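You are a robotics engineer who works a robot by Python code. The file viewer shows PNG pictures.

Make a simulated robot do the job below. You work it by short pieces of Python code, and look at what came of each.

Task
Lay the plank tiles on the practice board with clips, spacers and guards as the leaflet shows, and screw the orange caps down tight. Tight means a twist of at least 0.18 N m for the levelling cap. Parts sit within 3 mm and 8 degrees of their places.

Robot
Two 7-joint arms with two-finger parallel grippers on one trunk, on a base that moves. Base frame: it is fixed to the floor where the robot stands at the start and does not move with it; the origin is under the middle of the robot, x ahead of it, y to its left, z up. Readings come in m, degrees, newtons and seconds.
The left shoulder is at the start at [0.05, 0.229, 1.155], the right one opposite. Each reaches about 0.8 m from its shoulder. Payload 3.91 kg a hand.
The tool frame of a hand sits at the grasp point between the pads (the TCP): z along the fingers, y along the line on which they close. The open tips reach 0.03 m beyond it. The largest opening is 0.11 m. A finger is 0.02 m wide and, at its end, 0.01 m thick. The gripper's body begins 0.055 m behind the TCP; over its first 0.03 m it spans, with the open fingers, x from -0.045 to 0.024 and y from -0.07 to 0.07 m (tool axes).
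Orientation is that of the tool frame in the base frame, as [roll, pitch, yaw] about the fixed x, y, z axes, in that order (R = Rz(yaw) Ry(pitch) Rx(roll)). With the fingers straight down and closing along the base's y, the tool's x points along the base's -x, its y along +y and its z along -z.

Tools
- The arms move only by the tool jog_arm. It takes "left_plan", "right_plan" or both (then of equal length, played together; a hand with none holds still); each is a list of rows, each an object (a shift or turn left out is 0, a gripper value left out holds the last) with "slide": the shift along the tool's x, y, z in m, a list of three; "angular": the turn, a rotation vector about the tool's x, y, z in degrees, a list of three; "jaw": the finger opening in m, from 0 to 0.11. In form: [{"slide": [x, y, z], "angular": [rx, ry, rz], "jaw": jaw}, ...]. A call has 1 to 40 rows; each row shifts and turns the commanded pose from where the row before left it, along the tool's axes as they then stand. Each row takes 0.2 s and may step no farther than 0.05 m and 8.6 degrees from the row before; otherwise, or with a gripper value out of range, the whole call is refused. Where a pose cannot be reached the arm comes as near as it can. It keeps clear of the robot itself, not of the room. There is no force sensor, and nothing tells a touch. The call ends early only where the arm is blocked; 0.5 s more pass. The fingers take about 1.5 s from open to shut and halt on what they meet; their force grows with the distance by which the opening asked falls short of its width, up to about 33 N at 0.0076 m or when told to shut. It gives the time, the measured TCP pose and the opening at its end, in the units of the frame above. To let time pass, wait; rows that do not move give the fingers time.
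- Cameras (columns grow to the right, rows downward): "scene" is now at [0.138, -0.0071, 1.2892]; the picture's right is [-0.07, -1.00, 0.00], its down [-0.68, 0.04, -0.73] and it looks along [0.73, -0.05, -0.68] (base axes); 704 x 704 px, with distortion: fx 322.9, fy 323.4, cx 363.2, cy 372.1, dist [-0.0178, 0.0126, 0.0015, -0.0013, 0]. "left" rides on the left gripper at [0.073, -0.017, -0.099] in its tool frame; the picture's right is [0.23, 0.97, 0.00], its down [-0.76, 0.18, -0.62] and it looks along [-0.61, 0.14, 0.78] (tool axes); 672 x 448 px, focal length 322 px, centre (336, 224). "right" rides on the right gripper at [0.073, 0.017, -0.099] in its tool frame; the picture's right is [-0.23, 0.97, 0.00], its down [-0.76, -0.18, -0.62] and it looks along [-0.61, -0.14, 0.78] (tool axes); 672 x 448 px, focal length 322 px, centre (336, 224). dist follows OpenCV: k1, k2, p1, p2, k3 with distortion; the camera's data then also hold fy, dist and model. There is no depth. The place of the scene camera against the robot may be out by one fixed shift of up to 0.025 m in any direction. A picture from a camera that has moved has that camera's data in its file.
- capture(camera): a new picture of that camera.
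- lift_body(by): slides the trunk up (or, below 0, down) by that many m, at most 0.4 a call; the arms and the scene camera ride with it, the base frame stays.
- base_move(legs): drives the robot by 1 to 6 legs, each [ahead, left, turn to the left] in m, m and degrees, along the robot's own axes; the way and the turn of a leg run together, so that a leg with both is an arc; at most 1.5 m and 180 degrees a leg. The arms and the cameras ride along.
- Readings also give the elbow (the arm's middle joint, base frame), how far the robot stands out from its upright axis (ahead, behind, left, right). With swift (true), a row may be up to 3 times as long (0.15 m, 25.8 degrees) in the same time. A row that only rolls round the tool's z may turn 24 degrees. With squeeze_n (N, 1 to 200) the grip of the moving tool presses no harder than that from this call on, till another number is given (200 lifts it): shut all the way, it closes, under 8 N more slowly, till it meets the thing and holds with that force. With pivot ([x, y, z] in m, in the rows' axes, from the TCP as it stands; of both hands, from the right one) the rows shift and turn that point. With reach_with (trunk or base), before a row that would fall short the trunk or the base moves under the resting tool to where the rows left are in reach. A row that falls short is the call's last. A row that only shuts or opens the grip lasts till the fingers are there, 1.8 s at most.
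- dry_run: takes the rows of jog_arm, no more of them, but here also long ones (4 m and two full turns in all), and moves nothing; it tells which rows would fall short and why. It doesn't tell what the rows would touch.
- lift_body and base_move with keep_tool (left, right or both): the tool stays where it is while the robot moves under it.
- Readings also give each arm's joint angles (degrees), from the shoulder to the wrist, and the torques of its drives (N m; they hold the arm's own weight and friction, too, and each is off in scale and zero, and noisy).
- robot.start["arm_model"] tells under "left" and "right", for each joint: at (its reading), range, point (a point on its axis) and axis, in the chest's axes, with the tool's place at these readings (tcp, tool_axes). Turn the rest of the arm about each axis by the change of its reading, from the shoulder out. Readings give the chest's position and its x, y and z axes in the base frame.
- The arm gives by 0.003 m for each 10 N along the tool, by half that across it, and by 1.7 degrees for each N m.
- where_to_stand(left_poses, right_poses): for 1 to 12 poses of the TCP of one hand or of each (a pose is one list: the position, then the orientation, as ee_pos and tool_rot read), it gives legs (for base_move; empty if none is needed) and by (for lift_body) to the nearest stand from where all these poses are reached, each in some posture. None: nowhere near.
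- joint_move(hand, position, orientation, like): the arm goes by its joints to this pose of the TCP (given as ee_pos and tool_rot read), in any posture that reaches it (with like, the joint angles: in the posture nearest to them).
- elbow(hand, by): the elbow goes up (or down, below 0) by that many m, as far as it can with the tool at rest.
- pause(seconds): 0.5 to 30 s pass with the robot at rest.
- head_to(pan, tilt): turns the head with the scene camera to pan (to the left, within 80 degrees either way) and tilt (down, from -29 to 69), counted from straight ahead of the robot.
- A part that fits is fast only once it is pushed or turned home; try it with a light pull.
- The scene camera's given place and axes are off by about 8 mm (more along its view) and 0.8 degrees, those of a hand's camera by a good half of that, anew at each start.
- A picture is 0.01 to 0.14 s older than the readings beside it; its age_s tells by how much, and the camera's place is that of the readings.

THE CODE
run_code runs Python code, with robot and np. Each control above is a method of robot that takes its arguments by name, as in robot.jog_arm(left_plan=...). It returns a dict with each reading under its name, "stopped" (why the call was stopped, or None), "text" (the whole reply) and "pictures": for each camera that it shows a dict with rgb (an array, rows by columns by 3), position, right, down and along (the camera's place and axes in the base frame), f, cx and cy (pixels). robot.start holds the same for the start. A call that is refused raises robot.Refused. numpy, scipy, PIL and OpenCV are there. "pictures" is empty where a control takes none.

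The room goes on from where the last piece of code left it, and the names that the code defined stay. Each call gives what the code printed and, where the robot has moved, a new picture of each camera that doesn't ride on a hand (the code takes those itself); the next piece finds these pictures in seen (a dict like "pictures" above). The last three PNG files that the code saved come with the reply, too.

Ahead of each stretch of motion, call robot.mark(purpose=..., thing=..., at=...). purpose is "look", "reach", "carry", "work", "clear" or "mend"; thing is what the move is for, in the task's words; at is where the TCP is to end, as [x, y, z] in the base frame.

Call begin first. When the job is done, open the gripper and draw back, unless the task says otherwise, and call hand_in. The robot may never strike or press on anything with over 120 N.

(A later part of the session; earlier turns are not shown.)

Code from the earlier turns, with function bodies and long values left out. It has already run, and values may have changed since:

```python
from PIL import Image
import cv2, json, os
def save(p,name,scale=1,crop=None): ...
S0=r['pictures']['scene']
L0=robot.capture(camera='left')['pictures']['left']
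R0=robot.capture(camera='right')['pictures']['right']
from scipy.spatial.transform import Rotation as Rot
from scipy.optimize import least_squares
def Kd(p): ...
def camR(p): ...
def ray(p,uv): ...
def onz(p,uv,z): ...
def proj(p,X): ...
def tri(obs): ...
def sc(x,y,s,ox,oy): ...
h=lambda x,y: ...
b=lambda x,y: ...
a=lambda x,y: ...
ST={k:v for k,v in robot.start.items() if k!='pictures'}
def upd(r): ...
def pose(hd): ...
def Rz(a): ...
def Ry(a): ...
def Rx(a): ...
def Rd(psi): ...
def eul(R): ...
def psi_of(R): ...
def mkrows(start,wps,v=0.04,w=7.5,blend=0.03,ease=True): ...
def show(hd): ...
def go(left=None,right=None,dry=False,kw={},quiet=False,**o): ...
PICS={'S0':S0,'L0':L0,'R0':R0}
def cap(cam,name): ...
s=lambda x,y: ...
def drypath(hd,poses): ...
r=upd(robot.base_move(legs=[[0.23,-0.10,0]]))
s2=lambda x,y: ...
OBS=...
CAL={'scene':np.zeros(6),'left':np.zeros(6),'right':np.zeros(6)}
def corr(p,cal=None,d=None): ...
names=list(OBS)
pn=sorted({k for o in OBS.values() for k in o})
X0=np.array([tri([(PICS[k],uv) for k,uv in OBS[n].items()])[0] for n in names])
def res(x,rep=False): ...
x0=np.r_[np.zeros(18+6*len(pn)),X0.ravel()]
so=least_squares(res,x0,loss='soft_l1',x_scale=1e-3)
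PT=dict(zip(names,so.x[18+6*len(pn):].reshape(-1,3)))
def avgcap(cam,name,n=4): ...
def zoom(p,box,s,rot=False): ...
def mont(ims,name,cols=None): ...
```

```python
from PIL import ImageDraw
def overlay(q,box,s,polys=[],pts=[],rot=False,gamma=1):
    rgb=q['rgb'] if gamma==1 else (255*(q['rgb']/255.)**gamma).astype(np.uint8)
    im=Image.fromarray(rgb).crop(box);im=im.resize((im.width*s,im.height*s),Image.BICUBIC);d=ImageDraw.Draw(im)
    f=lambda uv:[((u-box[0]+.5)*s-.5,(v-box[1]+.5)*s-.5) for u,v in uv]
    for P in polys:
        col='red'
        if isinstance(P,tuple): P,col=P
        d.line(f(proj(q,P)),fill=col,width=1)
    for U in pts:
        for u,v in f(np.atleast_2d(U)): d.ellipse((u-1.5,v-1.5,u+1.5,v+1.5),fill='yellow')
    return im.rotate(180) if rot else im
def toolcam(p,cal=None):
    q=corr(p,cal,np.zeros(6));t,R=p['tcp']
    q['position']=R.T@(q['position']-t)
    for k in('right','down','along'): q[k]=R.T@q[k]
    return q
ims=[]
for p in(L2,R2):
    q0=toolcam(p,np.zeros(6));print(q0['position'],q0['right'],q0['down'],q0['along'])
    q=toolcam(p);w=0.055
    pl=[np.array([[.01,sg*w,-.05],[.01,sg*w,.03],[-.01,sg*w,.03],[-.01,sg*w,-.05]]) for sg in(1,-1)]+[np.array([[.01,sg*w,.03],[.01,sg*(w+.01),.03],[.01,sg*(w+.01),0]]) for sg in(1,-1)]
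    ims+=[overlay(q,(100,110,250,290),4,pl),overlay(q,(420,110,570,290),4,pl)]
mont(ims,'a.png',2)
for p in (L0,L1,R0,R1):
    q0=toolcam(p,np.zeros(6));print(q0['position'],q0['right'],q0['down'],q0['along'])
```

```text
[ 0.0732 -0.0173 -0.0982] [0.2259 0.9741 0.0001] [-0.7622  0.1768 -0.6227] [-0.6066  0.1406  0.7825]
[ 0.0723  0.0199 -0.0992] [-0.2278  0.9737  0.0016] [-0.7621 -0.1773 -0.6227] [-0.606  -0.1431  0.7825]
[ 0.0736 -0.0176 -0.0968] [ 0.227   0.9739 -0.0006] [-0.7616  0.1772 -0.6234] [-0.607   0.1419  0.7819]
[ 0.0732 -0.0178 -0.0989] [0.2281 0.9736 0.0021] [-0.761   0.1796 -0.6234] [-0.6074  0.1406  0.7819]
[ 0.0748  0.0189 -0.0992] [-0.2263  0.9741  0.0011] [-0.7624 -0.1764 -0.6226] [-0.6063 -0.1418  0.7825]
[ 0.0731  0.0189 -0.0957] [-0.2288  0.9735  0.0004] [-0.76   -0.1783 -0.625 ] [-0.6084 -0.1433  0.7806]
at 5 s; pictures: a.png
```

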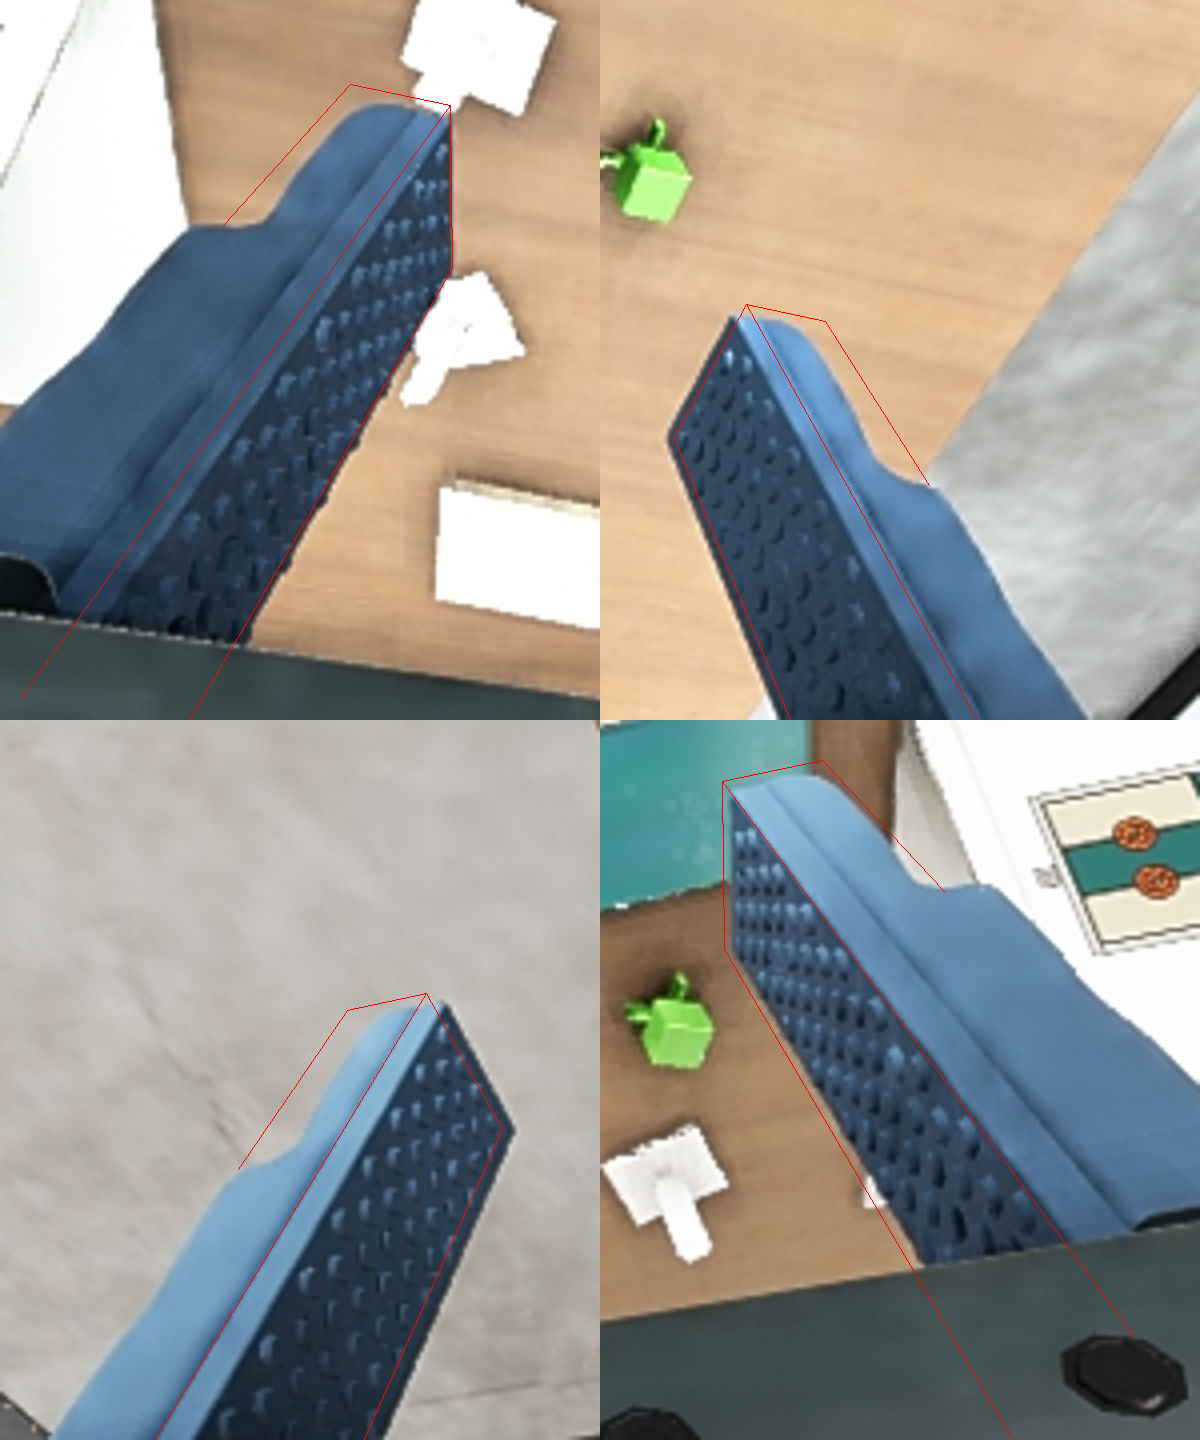

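```python
from scipy.ndimage import map_coordinates, gaussian_filter1d
def feat(p,kind):
    key='F_'+kind
    if key not in p:
        I=p['rgb'].astype(np.float32);r,g,b_=I[...,0],I[...,1],I[...,2];s_=r+g+b_+30
        p[key]={'gray':lambda:(r+g+b_)/3,'dark':lambda:-(r+g+b_)/3,'teal':lambda:(g+b_)/2-r,'blue':lambda:b_-r,'B':lambda:b_,'R':lambda:r,'nR':lambda:-r,'green':lambda:g-(r+b_)/2,'orange':lambda:r-b_}[kind]()
    return p[key]
def fproj(q,X):
    c=(X-q['position'])@np.array([q['right'],q['down'],q['along']]).T
    x=c[:,0]/c[:,2];y=c[:,1]/c[:,2]
    if 'dist' in q:
        k1,k2,p1,p2,k3=q['dist'];r2=x*x+y*y;g=1+k1*r2+k2*r2*r2
        x,y=x*g+2*p1*x*y+p2*(r2+2*x*x),y*g+p1*(r2+2*y*y)+2*p2*x*y
    return np.c_[q['f']*x+q['cx'],q.get('fy',q['f'])*y+q['cy']]
def seg(a_,b_,out,n=10,t0=.1,t1=.9):
    a_=np.array(a_,float);b_=np.array(b_,float);t=np.linspace(t0,t1,n)[:,None];T=(b_-a_)/np.linalg.norm(b_-a_)
    return a_+(b_-a_)*t,np.tile(T,(n,1)),np.tile(np.array(out,float),(n,1))
def cat(L): return tuple(np.concatenate([l[i] for l in L]) for i in range(3))
def rect(cx,cy,z,yaw,Lx,Ly,sides='xXyY',n=8,t0=.12,t1=.88):
    R=Rz(yaw);c=np.array([cx,cy,z]);ex,ey=R[:,0],R[:,1];L=[]
    for s_ in sides:
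        sg=1 if s_.isupper() else -1
        if s_ in'xX': m=c+sg*ex*Lx/2;L.append(seg(m-ey*Ly/2,m+ey*Ly/2,sg*ex,n,t0,t1))
        else: m=c+sg*ey*Ly/2;L.append(seg(m-ex*Lx/2,m+ex*Lx/2,sg*ey,n,t0,t1))
    return cat(L)
def rectpoly(cx,cy,z,yaw,Lx,Ly): return np.array([cx,cy,z])+np.array([[-1,-1,0],[1,-1,0],[1,1,0],[-1,1,0],[-1,-1,0]])*[Lx/2,Ly/2,0]@Rz(yaw).T
def circ(cx,cy,z,r,n=24,a0=0,a1=360):
    t=np.radians(np.linspace(a0,a1,n,endpoint=False));O=np.c_[np.cos(t),np.sin(t),0*t]
    return np.array([cx,cy,z])+r*O,np.c_[-np.sin(t),np.cos(t),0*t],O
def circpoly(cx,cy,z,r): P=circ(cx,cy,z,r,48)[0];return np.r_[P,P[:1]]
def measure(p,q,E,kind,rng=3,thr=6,mask=None):
    P,T,O=E;uv=fproj(q,P);t=fproj(q,P+1e-4*T)-uv;t/=np.linalg.norm(t,axis=1)[:,None];n=np.c_[t[:,1],-t[:,0]]
    o=fproj(q,P+1e-4*O)-uv;n*=np.sign((n*o).sum(1))[:,None]
    F=feat(p,kind);ss=np.arange(-rng-1.5,rng+1.51,.25);prof=0
    for k in(-1,0,1):
        U=uv[:,None,:]+ss[None,:,None]*n[:,None,:]+k*t[:,None,:];prof=prof+map_coordinates(F,[U[...,1],U[...,0]],order=1,mode='nearest')/3
    g=-gaussian_filter1d(prof,2.4,axis=1,order=1)*4
    gw=g*np.exp(-.5*(ss/(1.5*rng))**2);gw[:,np.abs(ss)>rng]=-1e9;i=gw.argmax(1);r_=np.arange(len(P))
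    for _ in range(2): i=np.clip(i+(g[r_,np.clip(i+1,0,len(ss)-1)]>g[r_,i])-(g[r_,i-1]>g[r_,i]),1,len(ss)-2)
    y0,y1,y2=g[r_,i-1],g[r_,i],g[r_,i+1];den=y0-2*y1+y2
    s_=ss[i]+.25*np.clip(.5*(y0-y2)/np.where(np.abs(den)<1e-9,-1e-9,den),-1,1)
    m=uv+s_[:,None]*n;H,W=F.shape
    ok=(y1>thr)&(y1>=y0)&(y1>=y2)&(uv[:,0]>3)&(uv[:,0]<W-4)&(uv[:,1]>3)&(uv[:,1]<H-4)&(((P-q['position'])@q['along'])>0.02)
    if mask is not None: ok&=~mask[np.clip(uv[:,1].round().astype(int),0,H-1),np.clip(uv[:,0].round().astype(int),0,W-1)]
    return m,n,ok
def efit(x0,terms,prior=None,rngs=(4,2.5,1.5),sig=0.4,scale=None,verbose=True):
    """x0: dict; terms: list of (pic, camfn(x), edgefn(x), kind[, mask, label]); prior(x)->residuals"""
    keys=list(x0);sz=[np.size(x0[k]) for k in keys];ix=np.r_[0,np.cumsum(sz)]
    un=lambda v:{k:(v[ix[i]:ix[i+1]] if np.ndim(x0[k]) else v[ix[i]]) for i,k in enumerate(keys)}
    v=np.concatenate([np.ravel(x0[k]) for k in keys]).astype(float)
    for rng in rngs:
        x=un(v);M=[measure(t[0],t[1](x),t[2](x),t[3],rng,mask=t[4] if len(t)>4 else None) for t in terms]
        def R(v,split=False):
            x=un(v);cc={};o=[]
            for t,(m,n,ok) in zip(terms,M):
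                if not ok.any(): o.append(np.zeros(0));continue
                if id(t[1]) not in cc: cc[id(t[1])]=t[1](x)
                o.append(((fproj(cc[id(t[1])],t[2](x)[0][ok])-m[ok])*n[ok]).sum(1))
            if split: return o
            e=np.concatenate(o)/sig;e=np.sign(e)*np.sqrt(2*np.log1p(e*e/2)+1e-30)
            return np.r_[e,prior(x)] if prior else e
        so=least_squares(R,v,x_scale='jac',max_nfev=25);v=so.x
    x=un(v);o=R(v,True)
    try: sd=un(np.sqrt(np.diag(np.linalg.inv(so.jac.T@so.jac))))
    except Exception: sd=None
    if verbose: print('fit',' '.join('%s:%d/%.2f'%(t[5] if len(t)>5 else i,len(e),np.sqrt(np.median(e*e))*1.48) for i,(t,e) in enumerate(zip(terms,o)) if len(e)))
    efit.M=[m[ok] for m,n,ok in M];efit.sd=sd;efit.res=o
    return x
NOM={}
for hd,ps in(('left',(L0,L1,L2)),('right',(R0,R1,R2))):
    qs=[toolcam(p,np.zeros(6)) for p in ps]
    NOM[hd]=(np.array([.073,-.017 if hd=='left' else .017,-.099]),Rot.from_matrix([camR(q) for q in qs]).mean().as_matrix())
def mountcam(hd,c):
    o,R=NOM[hd];R=R@Rot.from_rotvec(c[3:]).as_matrix()
    return dict(position=o+c[:3],right=R[:,0],down=R[:,1],along=R[:,2],f=322.1,cx=336.,cy=224.)
def padedges(w,hx,zt=.03,z0=-.03,far=True):
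    L=[]
    for sg in(1,-1):
        y=sg*w/2
        L+=[seg([hx,y,zt],[hx,y,z0],[1,0,0],14,.03,1),seg([hx,y,zt],[-hx,y,zt],[0,0,1],8,.15,.85)]
        if far: L.append(seg([-hx,y,zt],[-hx,y,z0],[-1,0,0],14,.03,.9))
    return cat(L)
MOUNT={};ims=[]
for hd,ps in(('left',(L0,L1,L2)),('right',(R0,R1,R2))):
    cf=lambda x,hd=hd:mountcam(hd,x['c'])
    x=efit({'c':np.zeros(6),'hx':.0095},[(p,cf,lambda x:padedges(.11,x['hx']),'dark') for p in ps],lambda x:np.r_[x['c']/np.array([.004]*3+[.008]*3),(x['hx']-.01)/.001],rngs=(8,4,2,1.5))
    print(hd,x['c'][:3]*1e3,np.degrees(x['c'][3:]),x['hx'],'sd',efit.sd['c'][:3]*1e3,np.degrees(efit.sd['c'][3:]));MOUNT[hd]=x['c']
    q=cf(x);hx=x['hx'];w=.055
    pl=[np.array([[hx,sg*w,-.05],[hx,sg*w,.03],[-hx,sg*w,.03],[-hx,sg*w,-.05]]) for sg in(1,-1)]
    q['rgb']=ps[2]['rgb'];ims+=[overlay(q,(100,110,250,290),4,pl,[efit.M[2]]),overlay(q,(420,110,570,290),4,pl,[efit.M[2]])]
mont(ims,'a.png',2)
```

```text
fit 0:65/0.21 1:72/0.17 2:72/0.15
left [ 3.9018 -1.2773  0.3509] [-0.3221  0.3806  0.329 ] 0.009543320405660905 sd [0.1314 0.1995 0.1215] [0.0709 0.074  0.0428]
fit 0:61/0.11 1:72/0.09 2:72/0.10
right [-1.3611  0.9663 -1.9915] [0.2521 0.528  0.2417] 0.009508659910900049 sd [0.1229 0.2019 0.1145] [0.0654 0.0746 0.0422]
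at 5 s; pictures: a.png
```

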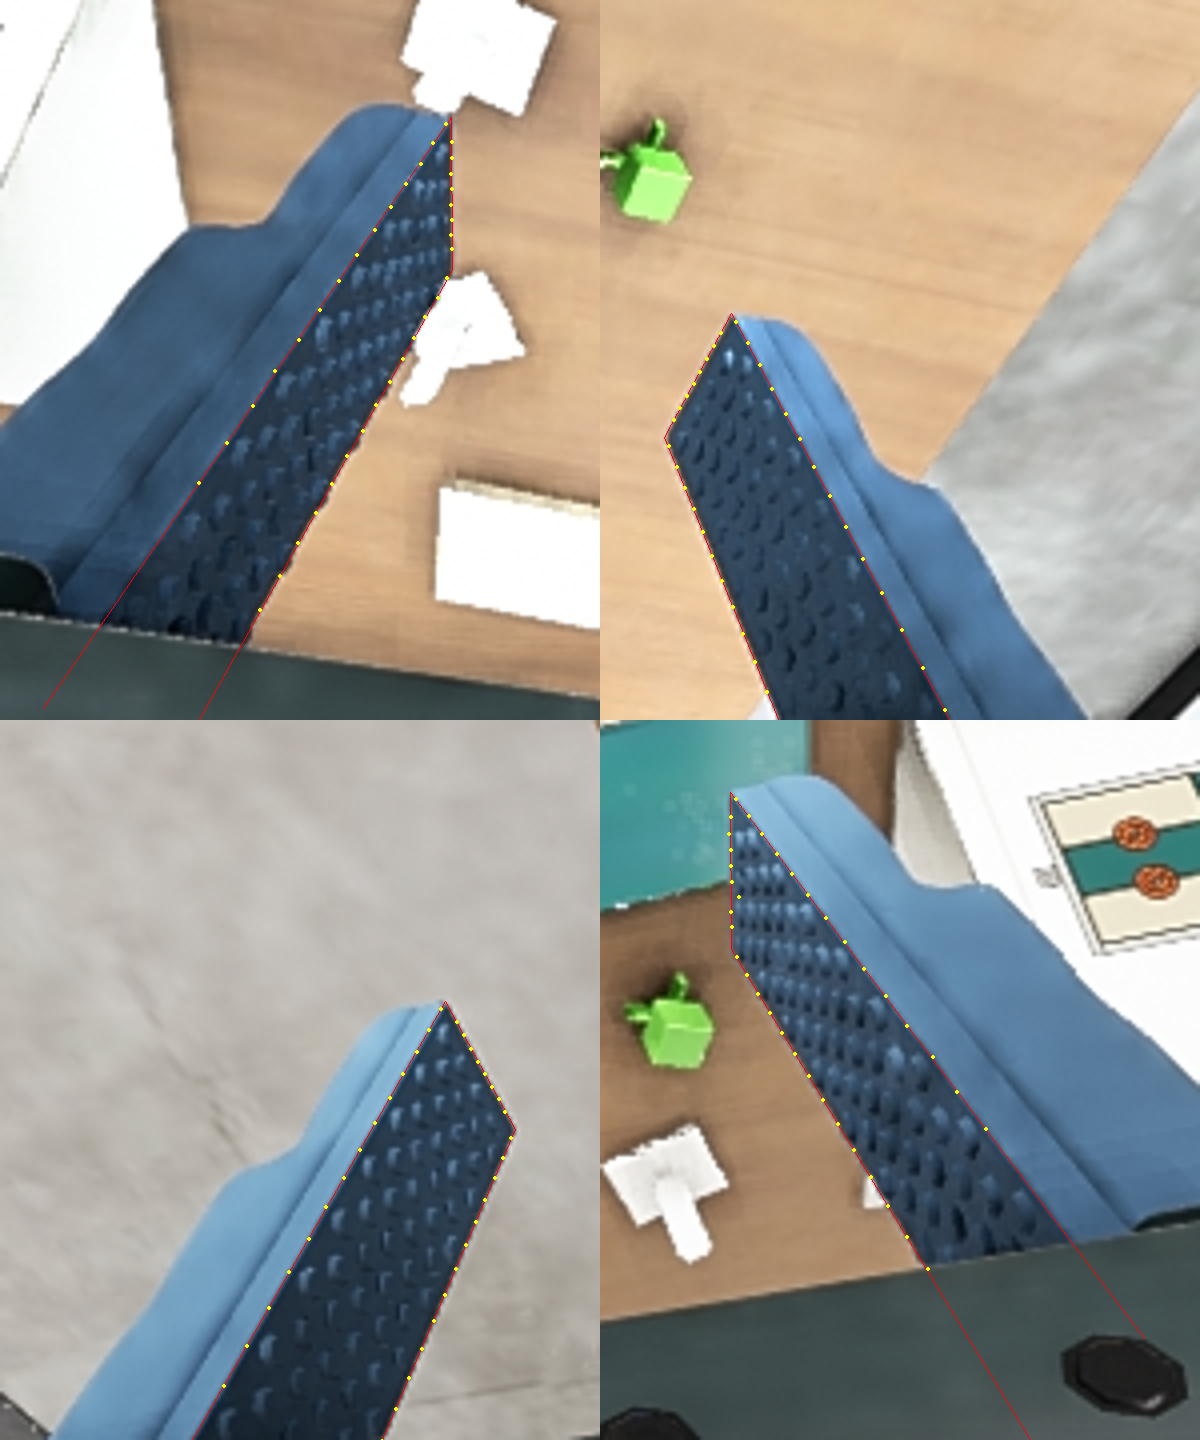

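```python
def tcp_est(p):
    if 'te' not in p:
        t,R=p['tcp'];o,Rn=NOM[p['cam']];R2_=camR(p)@Rn.T
        Rm=Rot.from_matrix([R,R2_]).mean().as_matrix();p['te']=((t+np.array(p['position'])-Rm@o)/2,Rm)
    return p['te']
def tcp_of(p,d=None):
    t,R=tcp_est(p);d=p.get('dd',np.zeros(6)) if d is None else d
    return t+d[:3],Rot.from_rotvec(d[3:]).as_matrix()@R
def wcam(p,d=None,c=None):
    if p['cam']=='scene': return corr(p,c,p.get('dd',np.zeros(6)) if d is None else d)
    t,R=tcp_of(p,d);q=mountcam(p['cam'],MOUNT[p['cam']] if c is None else c)
    q['position']=t+R@q['position']
    for k in('right','down','along'): q[k]=R@q[k]
    q['rgb']=p['rgb'];return q
def gmask(p,grow=3):
    if p['cam']=='scene':
        m=np.zeros(p['rgb'].shape[:2],np.uint8)
        cv2.fillPoly(m,[np.array([[175,704],[330,622],[338,590],[368,574],[402,590],[415,617],[520,640],[640,704]])],1);return m>0
    m=np.zeros((448,672),np.uint8);q=mountcam(p['cam'],MOUNT[p['cam']]);w=p.get('jaw',.11)/2
    for sg in(1,-1):
        for z0,z1,th in((.03,.0,.0095),(.002,-.06,.016)):
            X=np.array([[x,sg*y,z] for x in(-.0098,.0098) for y in(w,w+th) for z in(z0,z1)])
            cv2.fillConvexPoly(m,cv2.convexHull(fproj(q,X).round().astype(np.int32)),1)
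    pl=[[0,300],[60,240],[112,250],[112,262],[580,318],[672,440],[672,448],[0,448]] if p['cam']=='left' else [[0,448],[80,305],[555,232],[610,222],[672,290],[672,448]]
    cv2.fillPoly(m,[np.array(pl)],1)
    return cv2.dilate(m,np.ones((2*grow+1,2*grow+1),np.uint8))>0
for k in pn: PICS[k].setdefault('jaw',.11)
def bpt(B,u,v): return np.array(B[:2])+(Rz(B[2])@[u,v,0])[:2]
def pocket_edges(x,campos,which=((-1,1),(1,1),(-1,-1),(1,-1))):
    L=[]
    for i,j in which:
        c=bpt(x['B'],i*x['pitch'][0]/2,j*x['pitch'][1]/2);R=Rz(x['B'][2]);rel=R.T@(campos-np.r_[c,0])
        for s_ in'xXyY':
            sg=1 if s_.isupper() else -1;k=0 if s_ in'xX' else 1
            far=sg*rel[k]<0.017
            L.append(rect(*c,x['zb']-(x['pd'] if far else 0),x['B'][2],*x['pk'],s_,5,.2,.8))
    return cat(L)
def tile_from(a_,b_,c_):
    d=PT[c_]-PT[b_];m=(PT[a_]+PT[c_])/2;return np.array([m[0],m[1],(np.degrees(np.arctan2(-d[0],d[1]))+90)%180-90])
x0=dict(B=np.array([.5495,-.0855,0]),zb=.8615,zr=.865,pitch=np.array([.06,.1535]),pk=np.array([.034,.034]),pd=.002,outer=np.array([.204,.329]),inner=np.array([.18,.305]),
 tF=tile_from('tF0','tF1','tF2'),tN=tile_from('tN1','tN0','tN3'),tR=tile_from('tR3','tR2','tR1'),tdim=np.array([.057,.15]),zt=.853,
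 cS=CAL['scene'].copy(),cL=MOUNT['left'].copy(),cR=MOUNT['right'].copy(),zg=.865,rg=.024)
for g in('g1','g2','g3','g4'): x0[g]=PT[g][:2].copy()
for k in pn: x0['d'+k]=np.zeros(6)
cfs={k:(lambda x,k=k:wcam(PICS[k],x['d'+k],x[{'scene':'cS','left':'cL','right':'cR'}[PICS[k]['cam']]])) for k in pn}
MK={k:gmask(PICS[k]) for k in pn}
ims=[]
for k in('S2','L1','R1','L0'):
    q=cfs[k](x0);x=x0
    pl=[rectpoly(*x['B'][:2],x['zr'],x['B'][2],*x[d]) for d in('outer','inner')]+[rectpoly(*bpt(x['B'],i*.03,j*.0767),x['zb'],0,*x['pk']) for i in(1,-1) for j in(1,-1)]+[rectpoly(*x[t][:2],x['zt'],x[t][2],*x['tdim']) for t in('tF','tN','tR')]+[circpoly(*x[g],x['zg'],x['rg']) for g in('g1','g2','g3','g4')]
    ims.append(overlay(q,(0,330,704,660) if k=='S2' else (0,0,672,330),2,pl))
mont(ims[:2],'a.png',1);mont(ims[2:],'b.png',1)
```

```text
at 5 s; pictures: a.png, b.png
```

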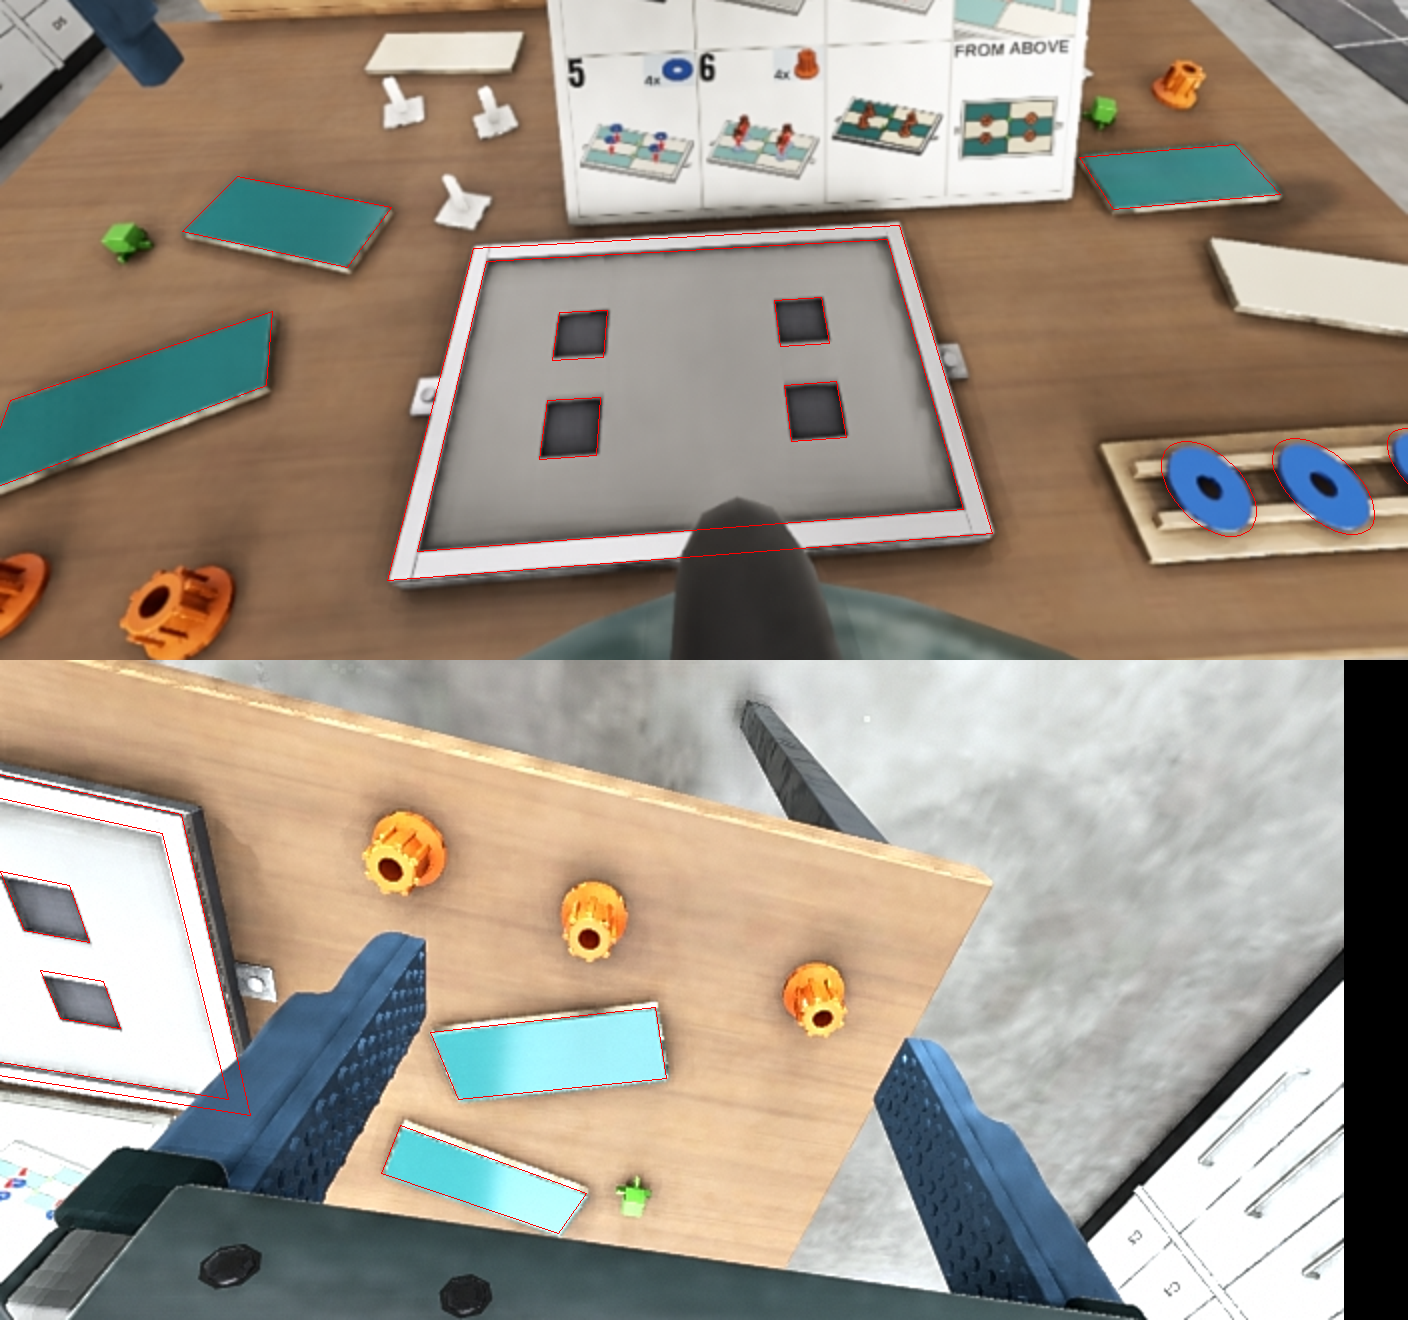

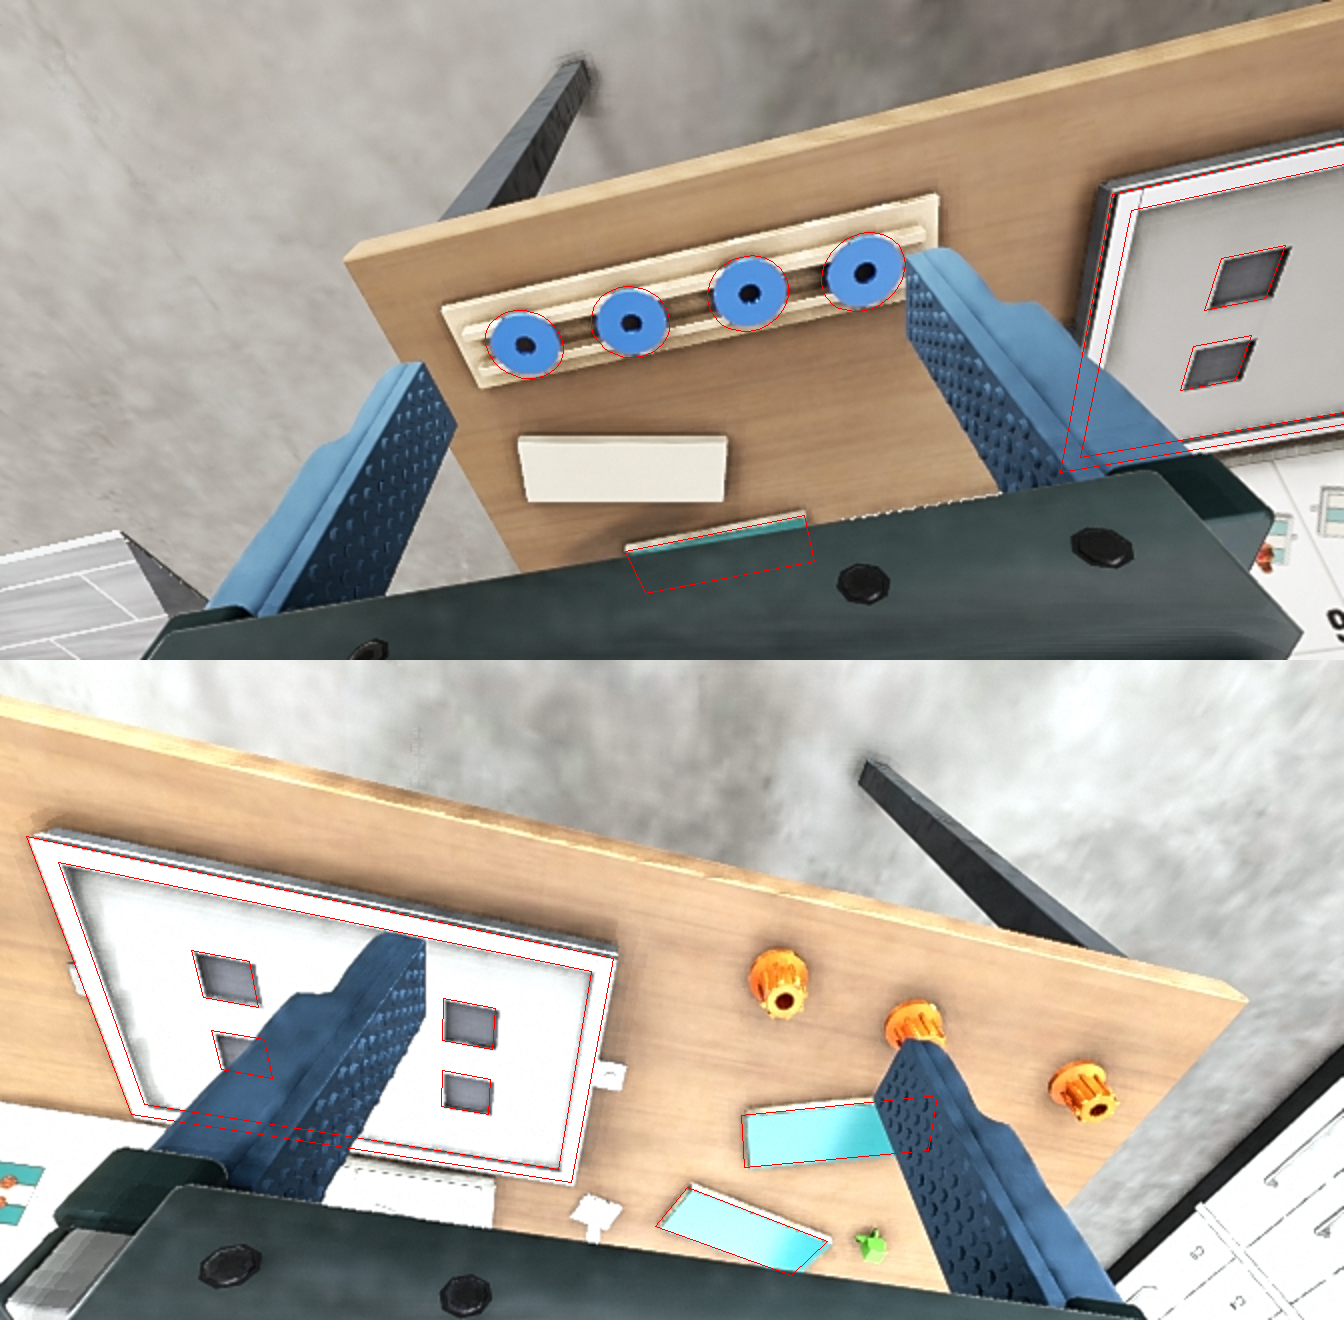

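```python
import time
x0['rg']=.022
terms=[]
for k in pn:
    p=PICS[k];cp=np.array(p['position']);cf=cfs[k];mk=MK[k]
    if k=='S0':
        mk=mk.copy();mk[:380,:330]=True;mk[:430,498:]=True
    if k not in('L2','R2'): terms.append((p,cf,lambda x,cp=cp:pocket_edges(x,cp),'dark',mk,k+'pk'))
    if k!='R2':
        terms.append((p,cf,lambda x:rect(*x['B'][:2],x['zr'],x['B'][2],*x['outer'],n=12),'B',mk,k+'out'))
        terms.append((p,cf,lambda x:rect(*x['B'][:2],x['zr'],x['B'][2],*x['inner'],n=12),'dark',mk,k+'in'))
    if k!='S0':
        ts={'S':('tF','tN','tR'),'L':('tF','tN'),'R':('tR',)}[k[0]]
        terms.append((p,cf,lambda x,ts=ts:cat([rect(*x[t][:2],x['zt'],x[t][2],*x['tdim']) for t in ts]),'teal',mk,k+'t'))
    if k in('S1','S2','R0','R1'): terms.append((p,cf,lambda x:cat([circ(*x[g],x['zg'],x['rg'],16) for g in('g1','g2','g3','g4')]),'blue',mk,k+'g'))
def prior(x): return np.concatenate([x['cS']/np.array([.015]*3+[.012]*3),(x['cL']-MOUNT['left'])/np.array([.0003]*3+[.002]*3),(x['cR']-MOUNT['right'])/np.array([.0003]*3+[.002]*3),[(x['pd']-.002)/.002]]+[x['d'+k]/np.array([.0008]*3+[.0012]*3) for k in pn])
t0=time.time();W=efit(x0,terms,prior,rngs=(3,1.5),sig=.6);print(time.time()-t0)
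for k,v in W.items(): print(k,np.array(v)*(1e3 if k[0] in'cd' else 1),'+-',np.round(efit.sd[k]*1e3,2) if k[0] not in 'cd' else '')
```

```text
fit L0pk:59/0.13 L0out:40/0.25 L0in:41/0.28 L0t:36/0.16 L1pk:39/0.12 L1out:14/0.18 L1in:15/0.26 L1t:56/0.14 L2out:9/0.15 L2in:9/0.11 L2t:53/0.12 R0pk:26/0.11 R0out:17/0.11 R0in:16/0.10 R0g:30/0.56 R1pk:40/0.12 R1out:10/0.25 R1in:12/0.22 R1g:63/0.22 R2t:26/0.16 S0pk:80/0.11 S0out:41/0.12 S0in:44/0.06 S1pk:80/0.10 S1out:48/0.17 S1in:48/0.11 S1t:96/0.13 S1g:59/0.62 S2pk:80/0.16 S2out:44/0.25 S2in:44/0.12 S2t:88/0.15 S2g:35/0.45
64.96124315261841
B [ 0.5494 -0.0852  0.0288] +- [ 0.67  0.54 71.25]
zb 0.8634057763625529 +- 0.76
zr 0.8680623674096393 +- 0.73
pitch [0.0608 0.153 ] +- [0.18 0.27]
pk [0.0324 0.0356] +- [0.28 0.19]
pd 0.0004786623398869937 +- 0.35
outer [0.2055 0.3288] +- [0.38 0.48]
inner [0.1815 0.3045] +- [0.35 0.45]
tF [  0.6952   0.2416 -16.0595] +- [  0.89   0.77 201.17]
tN [ 0.5609  0.2789 20.1547] +- [  0.75   0.74 181.33]
tR [ 0.6935 -0.5091  2.0366] +- [  0.92   0.88 256.03]
tdim [0.0576 0.1498] +- [0.2  0.29]
zt 0.8559722458367067 +- 0.77
cS [-8.7906  3.3672 -3.7689 -3.1392 -2.4584  2.1086] +- 
cL [ 3.9509 -1.3091  0.3465 -4.8615  4.3386  5.8152] +- 
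cR [-1.4122  0.9945 -1.9868  4.2629  8.5796  4.0931] +- 
zg 0.8652326171715959 +- 0.87
rg 0.02144276954966495 +- 0.08
g1 [ 0.4612 -0.3839] +- [0.71 0.68]
g2 [ 0.4589 -0.4507] +- [0.74 0.75]
g3 [ 0.4613 -0.5236] +- [0.8  0.88]
g4 [ 0.4607 -0.5917] +- [0.86 1.04]
dL0 [ 0.1269 -0.3943  0.7304 -1.1073 -0.3315 -0.059 ] +- 
dL1 [-0.0805  0.1192 -0.0194  0.4374  0.0614 -0.613 ] +- 
dL2 [-0.3965  0.048  -0.6788  0.0412  0.3234  0.1586] +- 
dR0 [ 0.1441  0.4428  0.0733  0.3579  0.1031 -0.2925] +- 
dR1 [ 0.2008 -0.0148 -0.211  -0.4644  0.0726  0.159 ] +- 
dR2 [ 0.0195 -0.2275  0.1054 -0.153  -0.0997 -0.0205] +- 
dS0 [-0.0731 -0.1111 -0.047  -0.1001 -0.1467 -0.1849] +- 
dS1 [-0.1752 -0.293   0.1073  0.1197 -0.0859  0.1211] +- 
dS2 [ 0.2345  0.4306 -0.06    0.0138  0.2617  0.0675] +-
at 5 s; pictures: none, as the robot has not moved
```

```python
MOUNT0={k:v.copy() for k,v in MOUNT.items()}
MOUNT['left']=W['cL'];MOUNT['right']=W['cR'];CAL['scene']=W['cS']
for k in pn: PICS[k]['dd']=W['d'+k]
def rectify(p,c,half,z,res=.0002,grid=.01,gamma=1,polys=[],q=None):
    hx,hy=(half,half) if np.ndim(half)==0 else half
    q=q or wcam(p);nx=int(2*hx/res);ny=int(2*hy/res)
    xs=c[0]+hx-(np.arange(nx)+.5)*res;ys=c[1]+hy-(np.arange(ny)+.5)*res
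    X,Y=np.meshgrid(xs,ys,indexing='ij');U=fproj(q,np.c_[X.ravel(),Y.ravel(),np.full(X.size,z)]).reshape(nx,ny,2).astype(np.float32)
    I=cv2.remap(p['rgb'],U[...,0],U[...,1],cv2.INTER_CUBIC)
    if gamma!=1: I=(255*(I/255.)**gamma).astype(np.uint8)
    im=Image.fromarray(I);d=ImageDraw.Draw(im)
    fx=lambda x:(c[0]+hx-x)/res-.5;fy=lambda y:(c[1]+hy-y)/res-.5
    if grid:
        for x in np.arange(np.ceil((c[0]-hx)/grid),(c[0]+hx)/grid)*grid: d.line([(0,fx(x)),(8,fx(x))],fill='red');d.text((10,fx(x)-5),'%.0f'%(x*1e3),fill='red')
        for y in np.arange(np.ceil((c[1]-hy)/grid),(c[1]+hy)/grid)*grid: d.line([(fy(y),0),(fy(y),8)],fill='red');d.text((fy(y)-8,10),'%.0f'%(y*1e3),fill='red')
    for P in polys:
        col='red'
        if isinstance(P,tuple): P,col=P
        o=q['position'];P=o+(P-o)*((z-o[2])/(P[:,2]-o[2]))[:,None]
        d.line([(fy(y),fx(x)) for x,y,_ in P],fill=col)
    return im
mont([rectify(S2,(.77,.14),(.11,.09),.849,.0003,.02,2),rectify(L2,(.77,.14),(.11,.09),.849,.0003,.02,4)],'a.png')
mont([rectify(R2,(.81,-.5),(.11,.11),.849,.0003,.02,2)],'b.png')
```

```text
at 5 s; pictures: a.png, b.png
```

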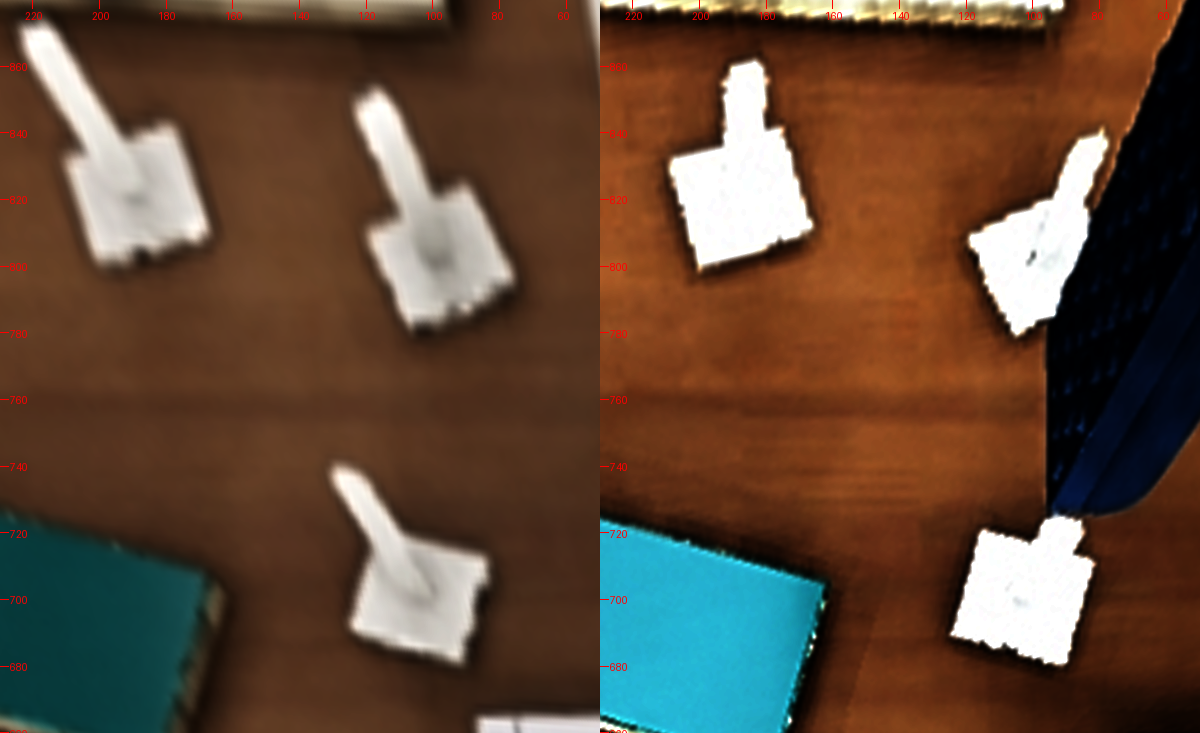

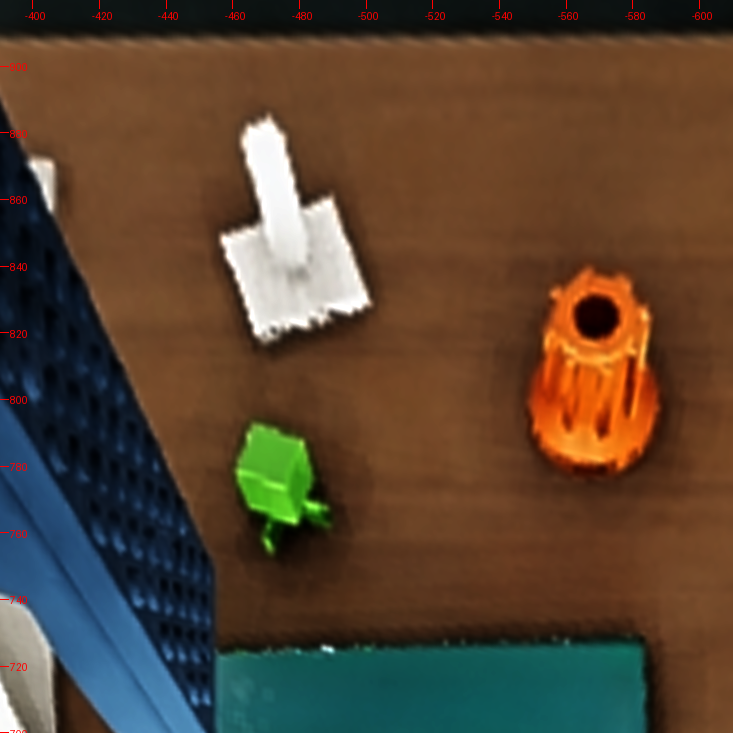

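```python
q1,q2,ql,qr=wcam(S1),wcam(S2),wcam(L2),wcam(R2)
print('TL',tri([(q1,s(671,99)),(q2,s2(535,194))]),'TR',tri([(q1,s(1084,90)),(q2,s2(1106,178))]))
print('BL',tri([(q1,s(685,398)),(q2,s2(570,582)),(ql,h(268,166))]),'BR',tri([(q1,s(1062,386)),(q2,s2(1072,557)),(qr,h(995,213))]))
print('base far L',onz(ql,h(213,420),.848),onz(ql,h(165,415),.848),'R',onz(qr,h(972,463),.848))
def boxp(t,R,x0,x1,y0,y1,z0,z1):
    o=[]
    for z in(z0,z1): o.append(t+np.array([[x0,y0,z],[x1,y0,z],[x1,y1,z],[x0,y1,z],[x0,y0,z]])@R.T)
    for x in(x0,x1):
        for y in(y0,y1): o.append(t+np.array([[x,y,z0],[x,y,z1]])@R.T)
    return o
pl=[]
for p in(L0,R0):
    t,R=tcp_of(p)
    pl+=boxp(t,R,-.045,.024,-.06,.06,-.055,-.1)+[(circpoly(t[0],t[1],t[2]+z,.045),'yellow') for z in(.11,.135,.19)]
overlay(wcam(S0),(0,0,704,450),2,pl).save('a.png')
```

```text
TL (array([0.8324, 0.0119, 1.1094]), [[0.0, 0.1], [-0.1, -0.1]]) TR (array([ 0.8266, -0.406 ,  1.1125]), [[0.3, -0.1], [-0.4, 0.1]])
BL (array([0.68  , 0.0133, 0.8519]), [[-0.1, 0.6], [-0.6, 0.3], [-1.4, 1.2]]) BR (array([ 0.6778, -0.4068,  0.8522]), [[-0.2, -0.9], [-0.5, 0.1], [-1.1, -1.4]])
base far L [ 0.8692 -0.0507  0.848 ] [ 0.872  -0.0825  0.848 ] R [ 0.8722 -0.4055  0.848 ]
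at 5 s; pictures: a.png
```

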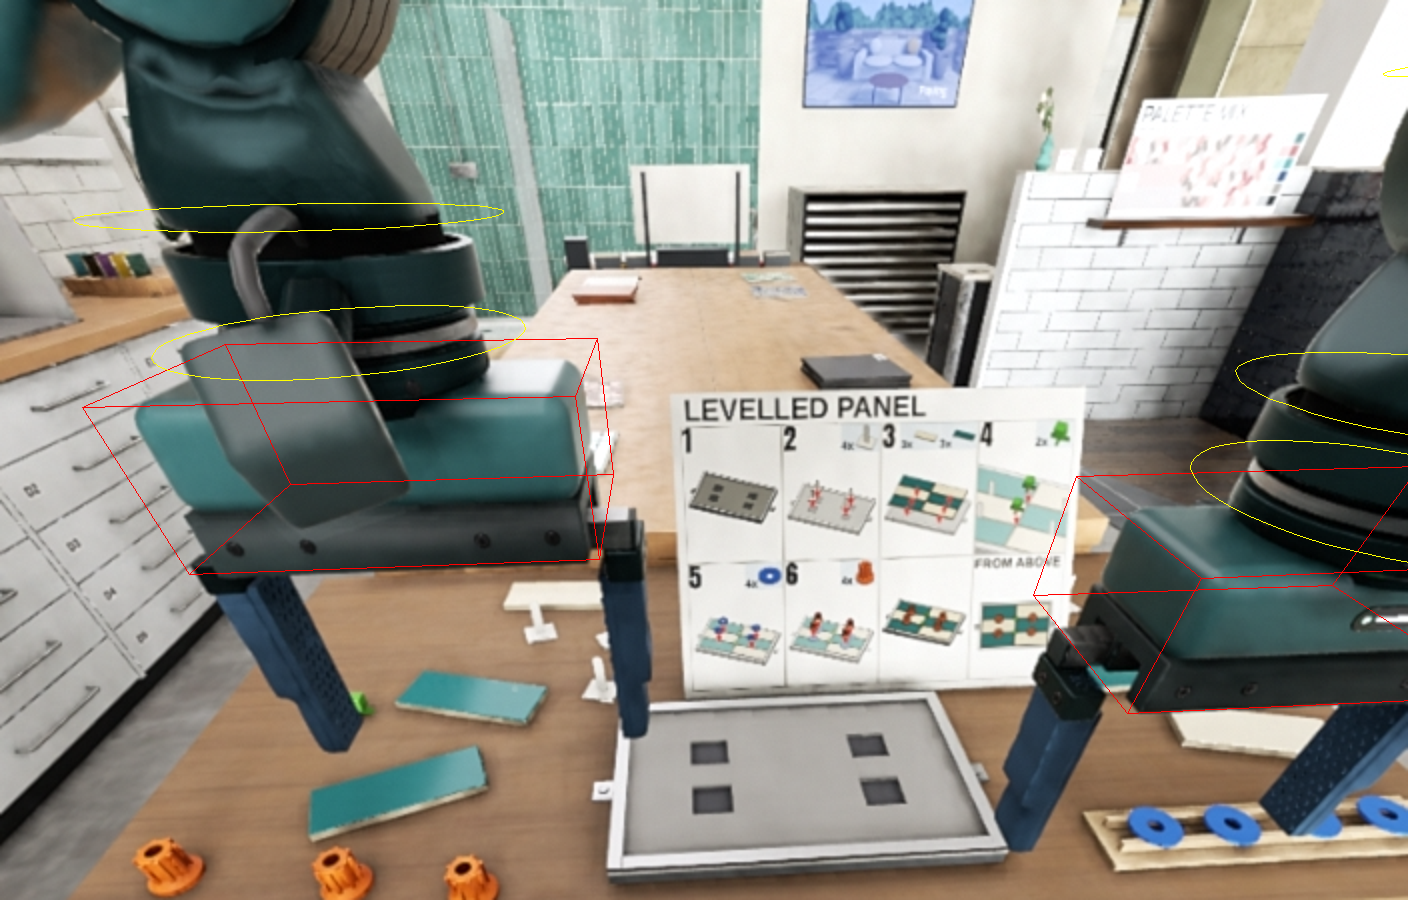

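```python
AM=robot.start['arm_model']
def fk(hd,q,chest=None):
    m=AM[hd];R=np.eye(3);t=np.zeros(3);pts=[];axs=[]
    for i in range(7):
        p=np.array(m['point'][i]);ax=np.array(m['axis'][i]);ax=ax/np.linalg.norm(ax)
        pts.append(R@p+t);axs.append(R@ax)
        Q=Rot.from_rotvec(ax*np.radians(q[i]-m['at'][i])).as_matrix();t=t+R@(p-Q@p);R=R@Q
    c,C=chest if chest is not None else (np.array(ST['chest position']),np.array(ST['chest axes']).T)
    return c+C@(R@np.array(m['tcp'])+t),C@R@np.array(m['tool_axes']).T,c+np.array(pts)@C.T,np.array(axs)@C.T
def ik(hd,p,R,q0=None,chest=None,wq=1e-5):
    q0=np.array(ST[hd+'_joint angles'] if q0 is None else q0,float);rg=np.array(AM[hd]['range'])
    def f(q):
        a_,A_,_,_=fk(hd,q,chest);return np.r_[a_-p,.2*Rot.from_matrix(A_@R.T).as_rotvec(),wq*(q-q0)]
    so=least_squares(f,np.clip(q0,rg[:,0]+.1,rg[:,1]-.1),bounds=(rg[:,0],rg[:,1]));return so.x,np.linalg.norm(so.fun[:6])
def dleaf(X):
    X=np.atleast_2d(X);o=np.array([.678,-.407,.85]);u=np.array([.152,0,.262]);L=np.linalg.norm(u);u=u/L
    a_=np.clip((X-o)@u,0,L);b_=np.clip(X[:,1]-o[1],0,.42);return np.linalg.norm(X-(o+a_[:,None]*u+b_[:,None]*np.array([0,1.,0])),axis=1)
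_hp=np.array([[x,y,z] for x in np.linspace(-.045,.024,5) for y in np.linspace(-.06,.06,7) for z in(-.055,-.08,-.1)])
def clear_leaf(hd,p,R,elbow=None,jaw=.07):
    sg=-1 if hd=='left' else 1
    H=np.r_[_hp,[[x,s_*(jaw/2+.016),z] for x in(-.01,.01) for s_ in(1,-1) for z in(.03,0,-.03,-.07)]]
    d=[dleaf(p+H@R.T).min(),dleaf(p+R@np.array([.075,sg*.017,-.11])).min()-.03,dleaf(p+np.outer(np.linspace(-.11,-.19,5),R[:,2])).min()-.045]
    if elbow is not None:
        w=p-.19*R[:,2];d.append(dleaf(w+np.outer(np.linspace(0,1,12),np.array(elbow)-w)).min()-.05)
    return np.round(d,3)
for hd in('left','right'): print(fk(hd,ST[hd+'_joint angles'])[0],pose(hd)[0])
CL={'A':[.820,.188,17],'B':[.700,.104,-16],'C':[.801,.098,26],'D':[.838,-.479,20]}
q=None
for p,psi in(([.7,.104,.96],-106),([.7,.104,.9],-106),([.58,-.162,.92],-90),([.801,.098,.9],-64),([.58,-.009,.92],-90),([.82,.188,.9],-73),([.519,-.009,.92],-90)):
    q,e=ik('left',np.array(p),Rd(psi),q);el=fk('left',q)[2][3];print(p,q.round(0),round(e,4),el,clear_leaf('left',np.array(p),Rd(psi),el))
drypath('left',[([.7,.104,.96],Rd(-106)),([.7,.104,.9],Rd(-106)),([.6,0,.98],Rd(-90)),([.58,-.162,.92],Rd(-90)),([.6,.1,.98],Rd(-90)),([.801,.098,.96],Rd(-64)),([.801,.098,.9],Rd(-64)),([.82,.188,.9],Rd(-73)),([.519,-.009,.92],Rd(-90))]);
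```

```text
[0.6108 0.2194 1.1194] [0.6111 0.2198 1.1195]
[ 0.5907 -0.579   1.1203] [ 0.5911 -0.5785  1.119 ]
[0.7, 0.104, 0.96] [ 88.  46. -89. 101.  88. -90. -51.] 0.0 [0.5103 0.3374 1.1505] [0.04  0.159 0.084 0.11 ]
[0.7, 0.104, 0.9] [ 82.  45. -92.  99.  83. -84. -52.] 0.0 [0.5104 0.3347 1.126 ] [0.032 0.147 0.065 0.086]
[0.58, -0.162, 0.92] [ 82.   5. -91. 101.  81. -90.   5.] 0.0 [0.5873 0.1387 1.1131] [0.061 0.16  0.13  0.163]
[0.801, 0.098, 0.9] [ 81.  30. -88.  69.  84. -85. -26.] 0.0 [0.5547 0.2683 1.118 ] [0.018 0.116 0.04  0.036]
[0.58, -0.009, 0.92] [ 81.  35. -90. 121.  81. -89.  -3.] 0.0 [0.5428 0.2894 1.1169] [0.061 0.167 0.13  0.165]
[0.82, 0.188, 0.9] [ 81.  36. -87.  60.  85. -85. -48.] 0.0 [0.5402 0.2943 1.12  ] [0.115 0.212 0.13  0.125]
[0.519, -0.009, 0.92] [ 78.  35. -89. 133.  78. -92.   8.] 0.0 [0.5391 0.291  1.1029] [0.115 0.218 0.183 0.216]
every row is in reach
at 5 s; pictures: scene
```

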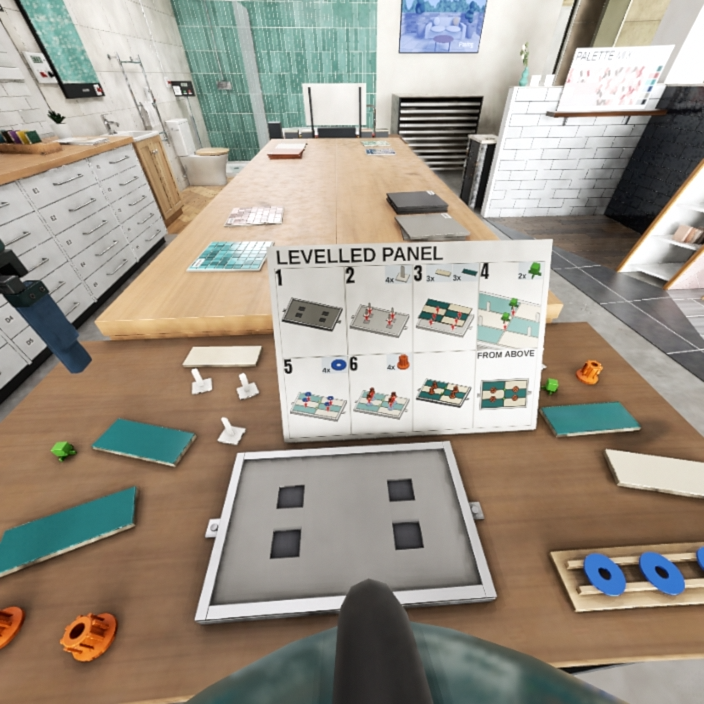

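```python
robot.mark(purpose='reach',thing='clip',at=[0.700,0.104,0.90])
go(left=[([.700,.104,.945],Rd(-106),.045)])
p=cap('left','L3');save(p,'a.png',2)
x=CL['B']
overlay(wcam(p),(240,100,440,260),6,[rectpoly(x[0],x[1],.849,x[2],.031,.035)],gamma=2).save('b.png')
```

```text
left p [0.6989 0.1034 0.9454] psi -106.1 tiltvec [ 0.002 -0.006] err mm [-1.1 -0.6  0.4] rot err [-0.3 -0.1 -0.1] jaw 0.0447 
   q [83.7, 45.8, -86.5, 100.7, 85.5, -89.6, -51.5] tq [12.14, 0.13, 6.27, 0.93, -0.1, 0.05, -0.14] elbow [0.5109, 0.3381, 1.1374]
t 8.3 chest [0.2311, -0.0995, 1.1615]
at 8 s; pictures: scene, a.png, b.png
```

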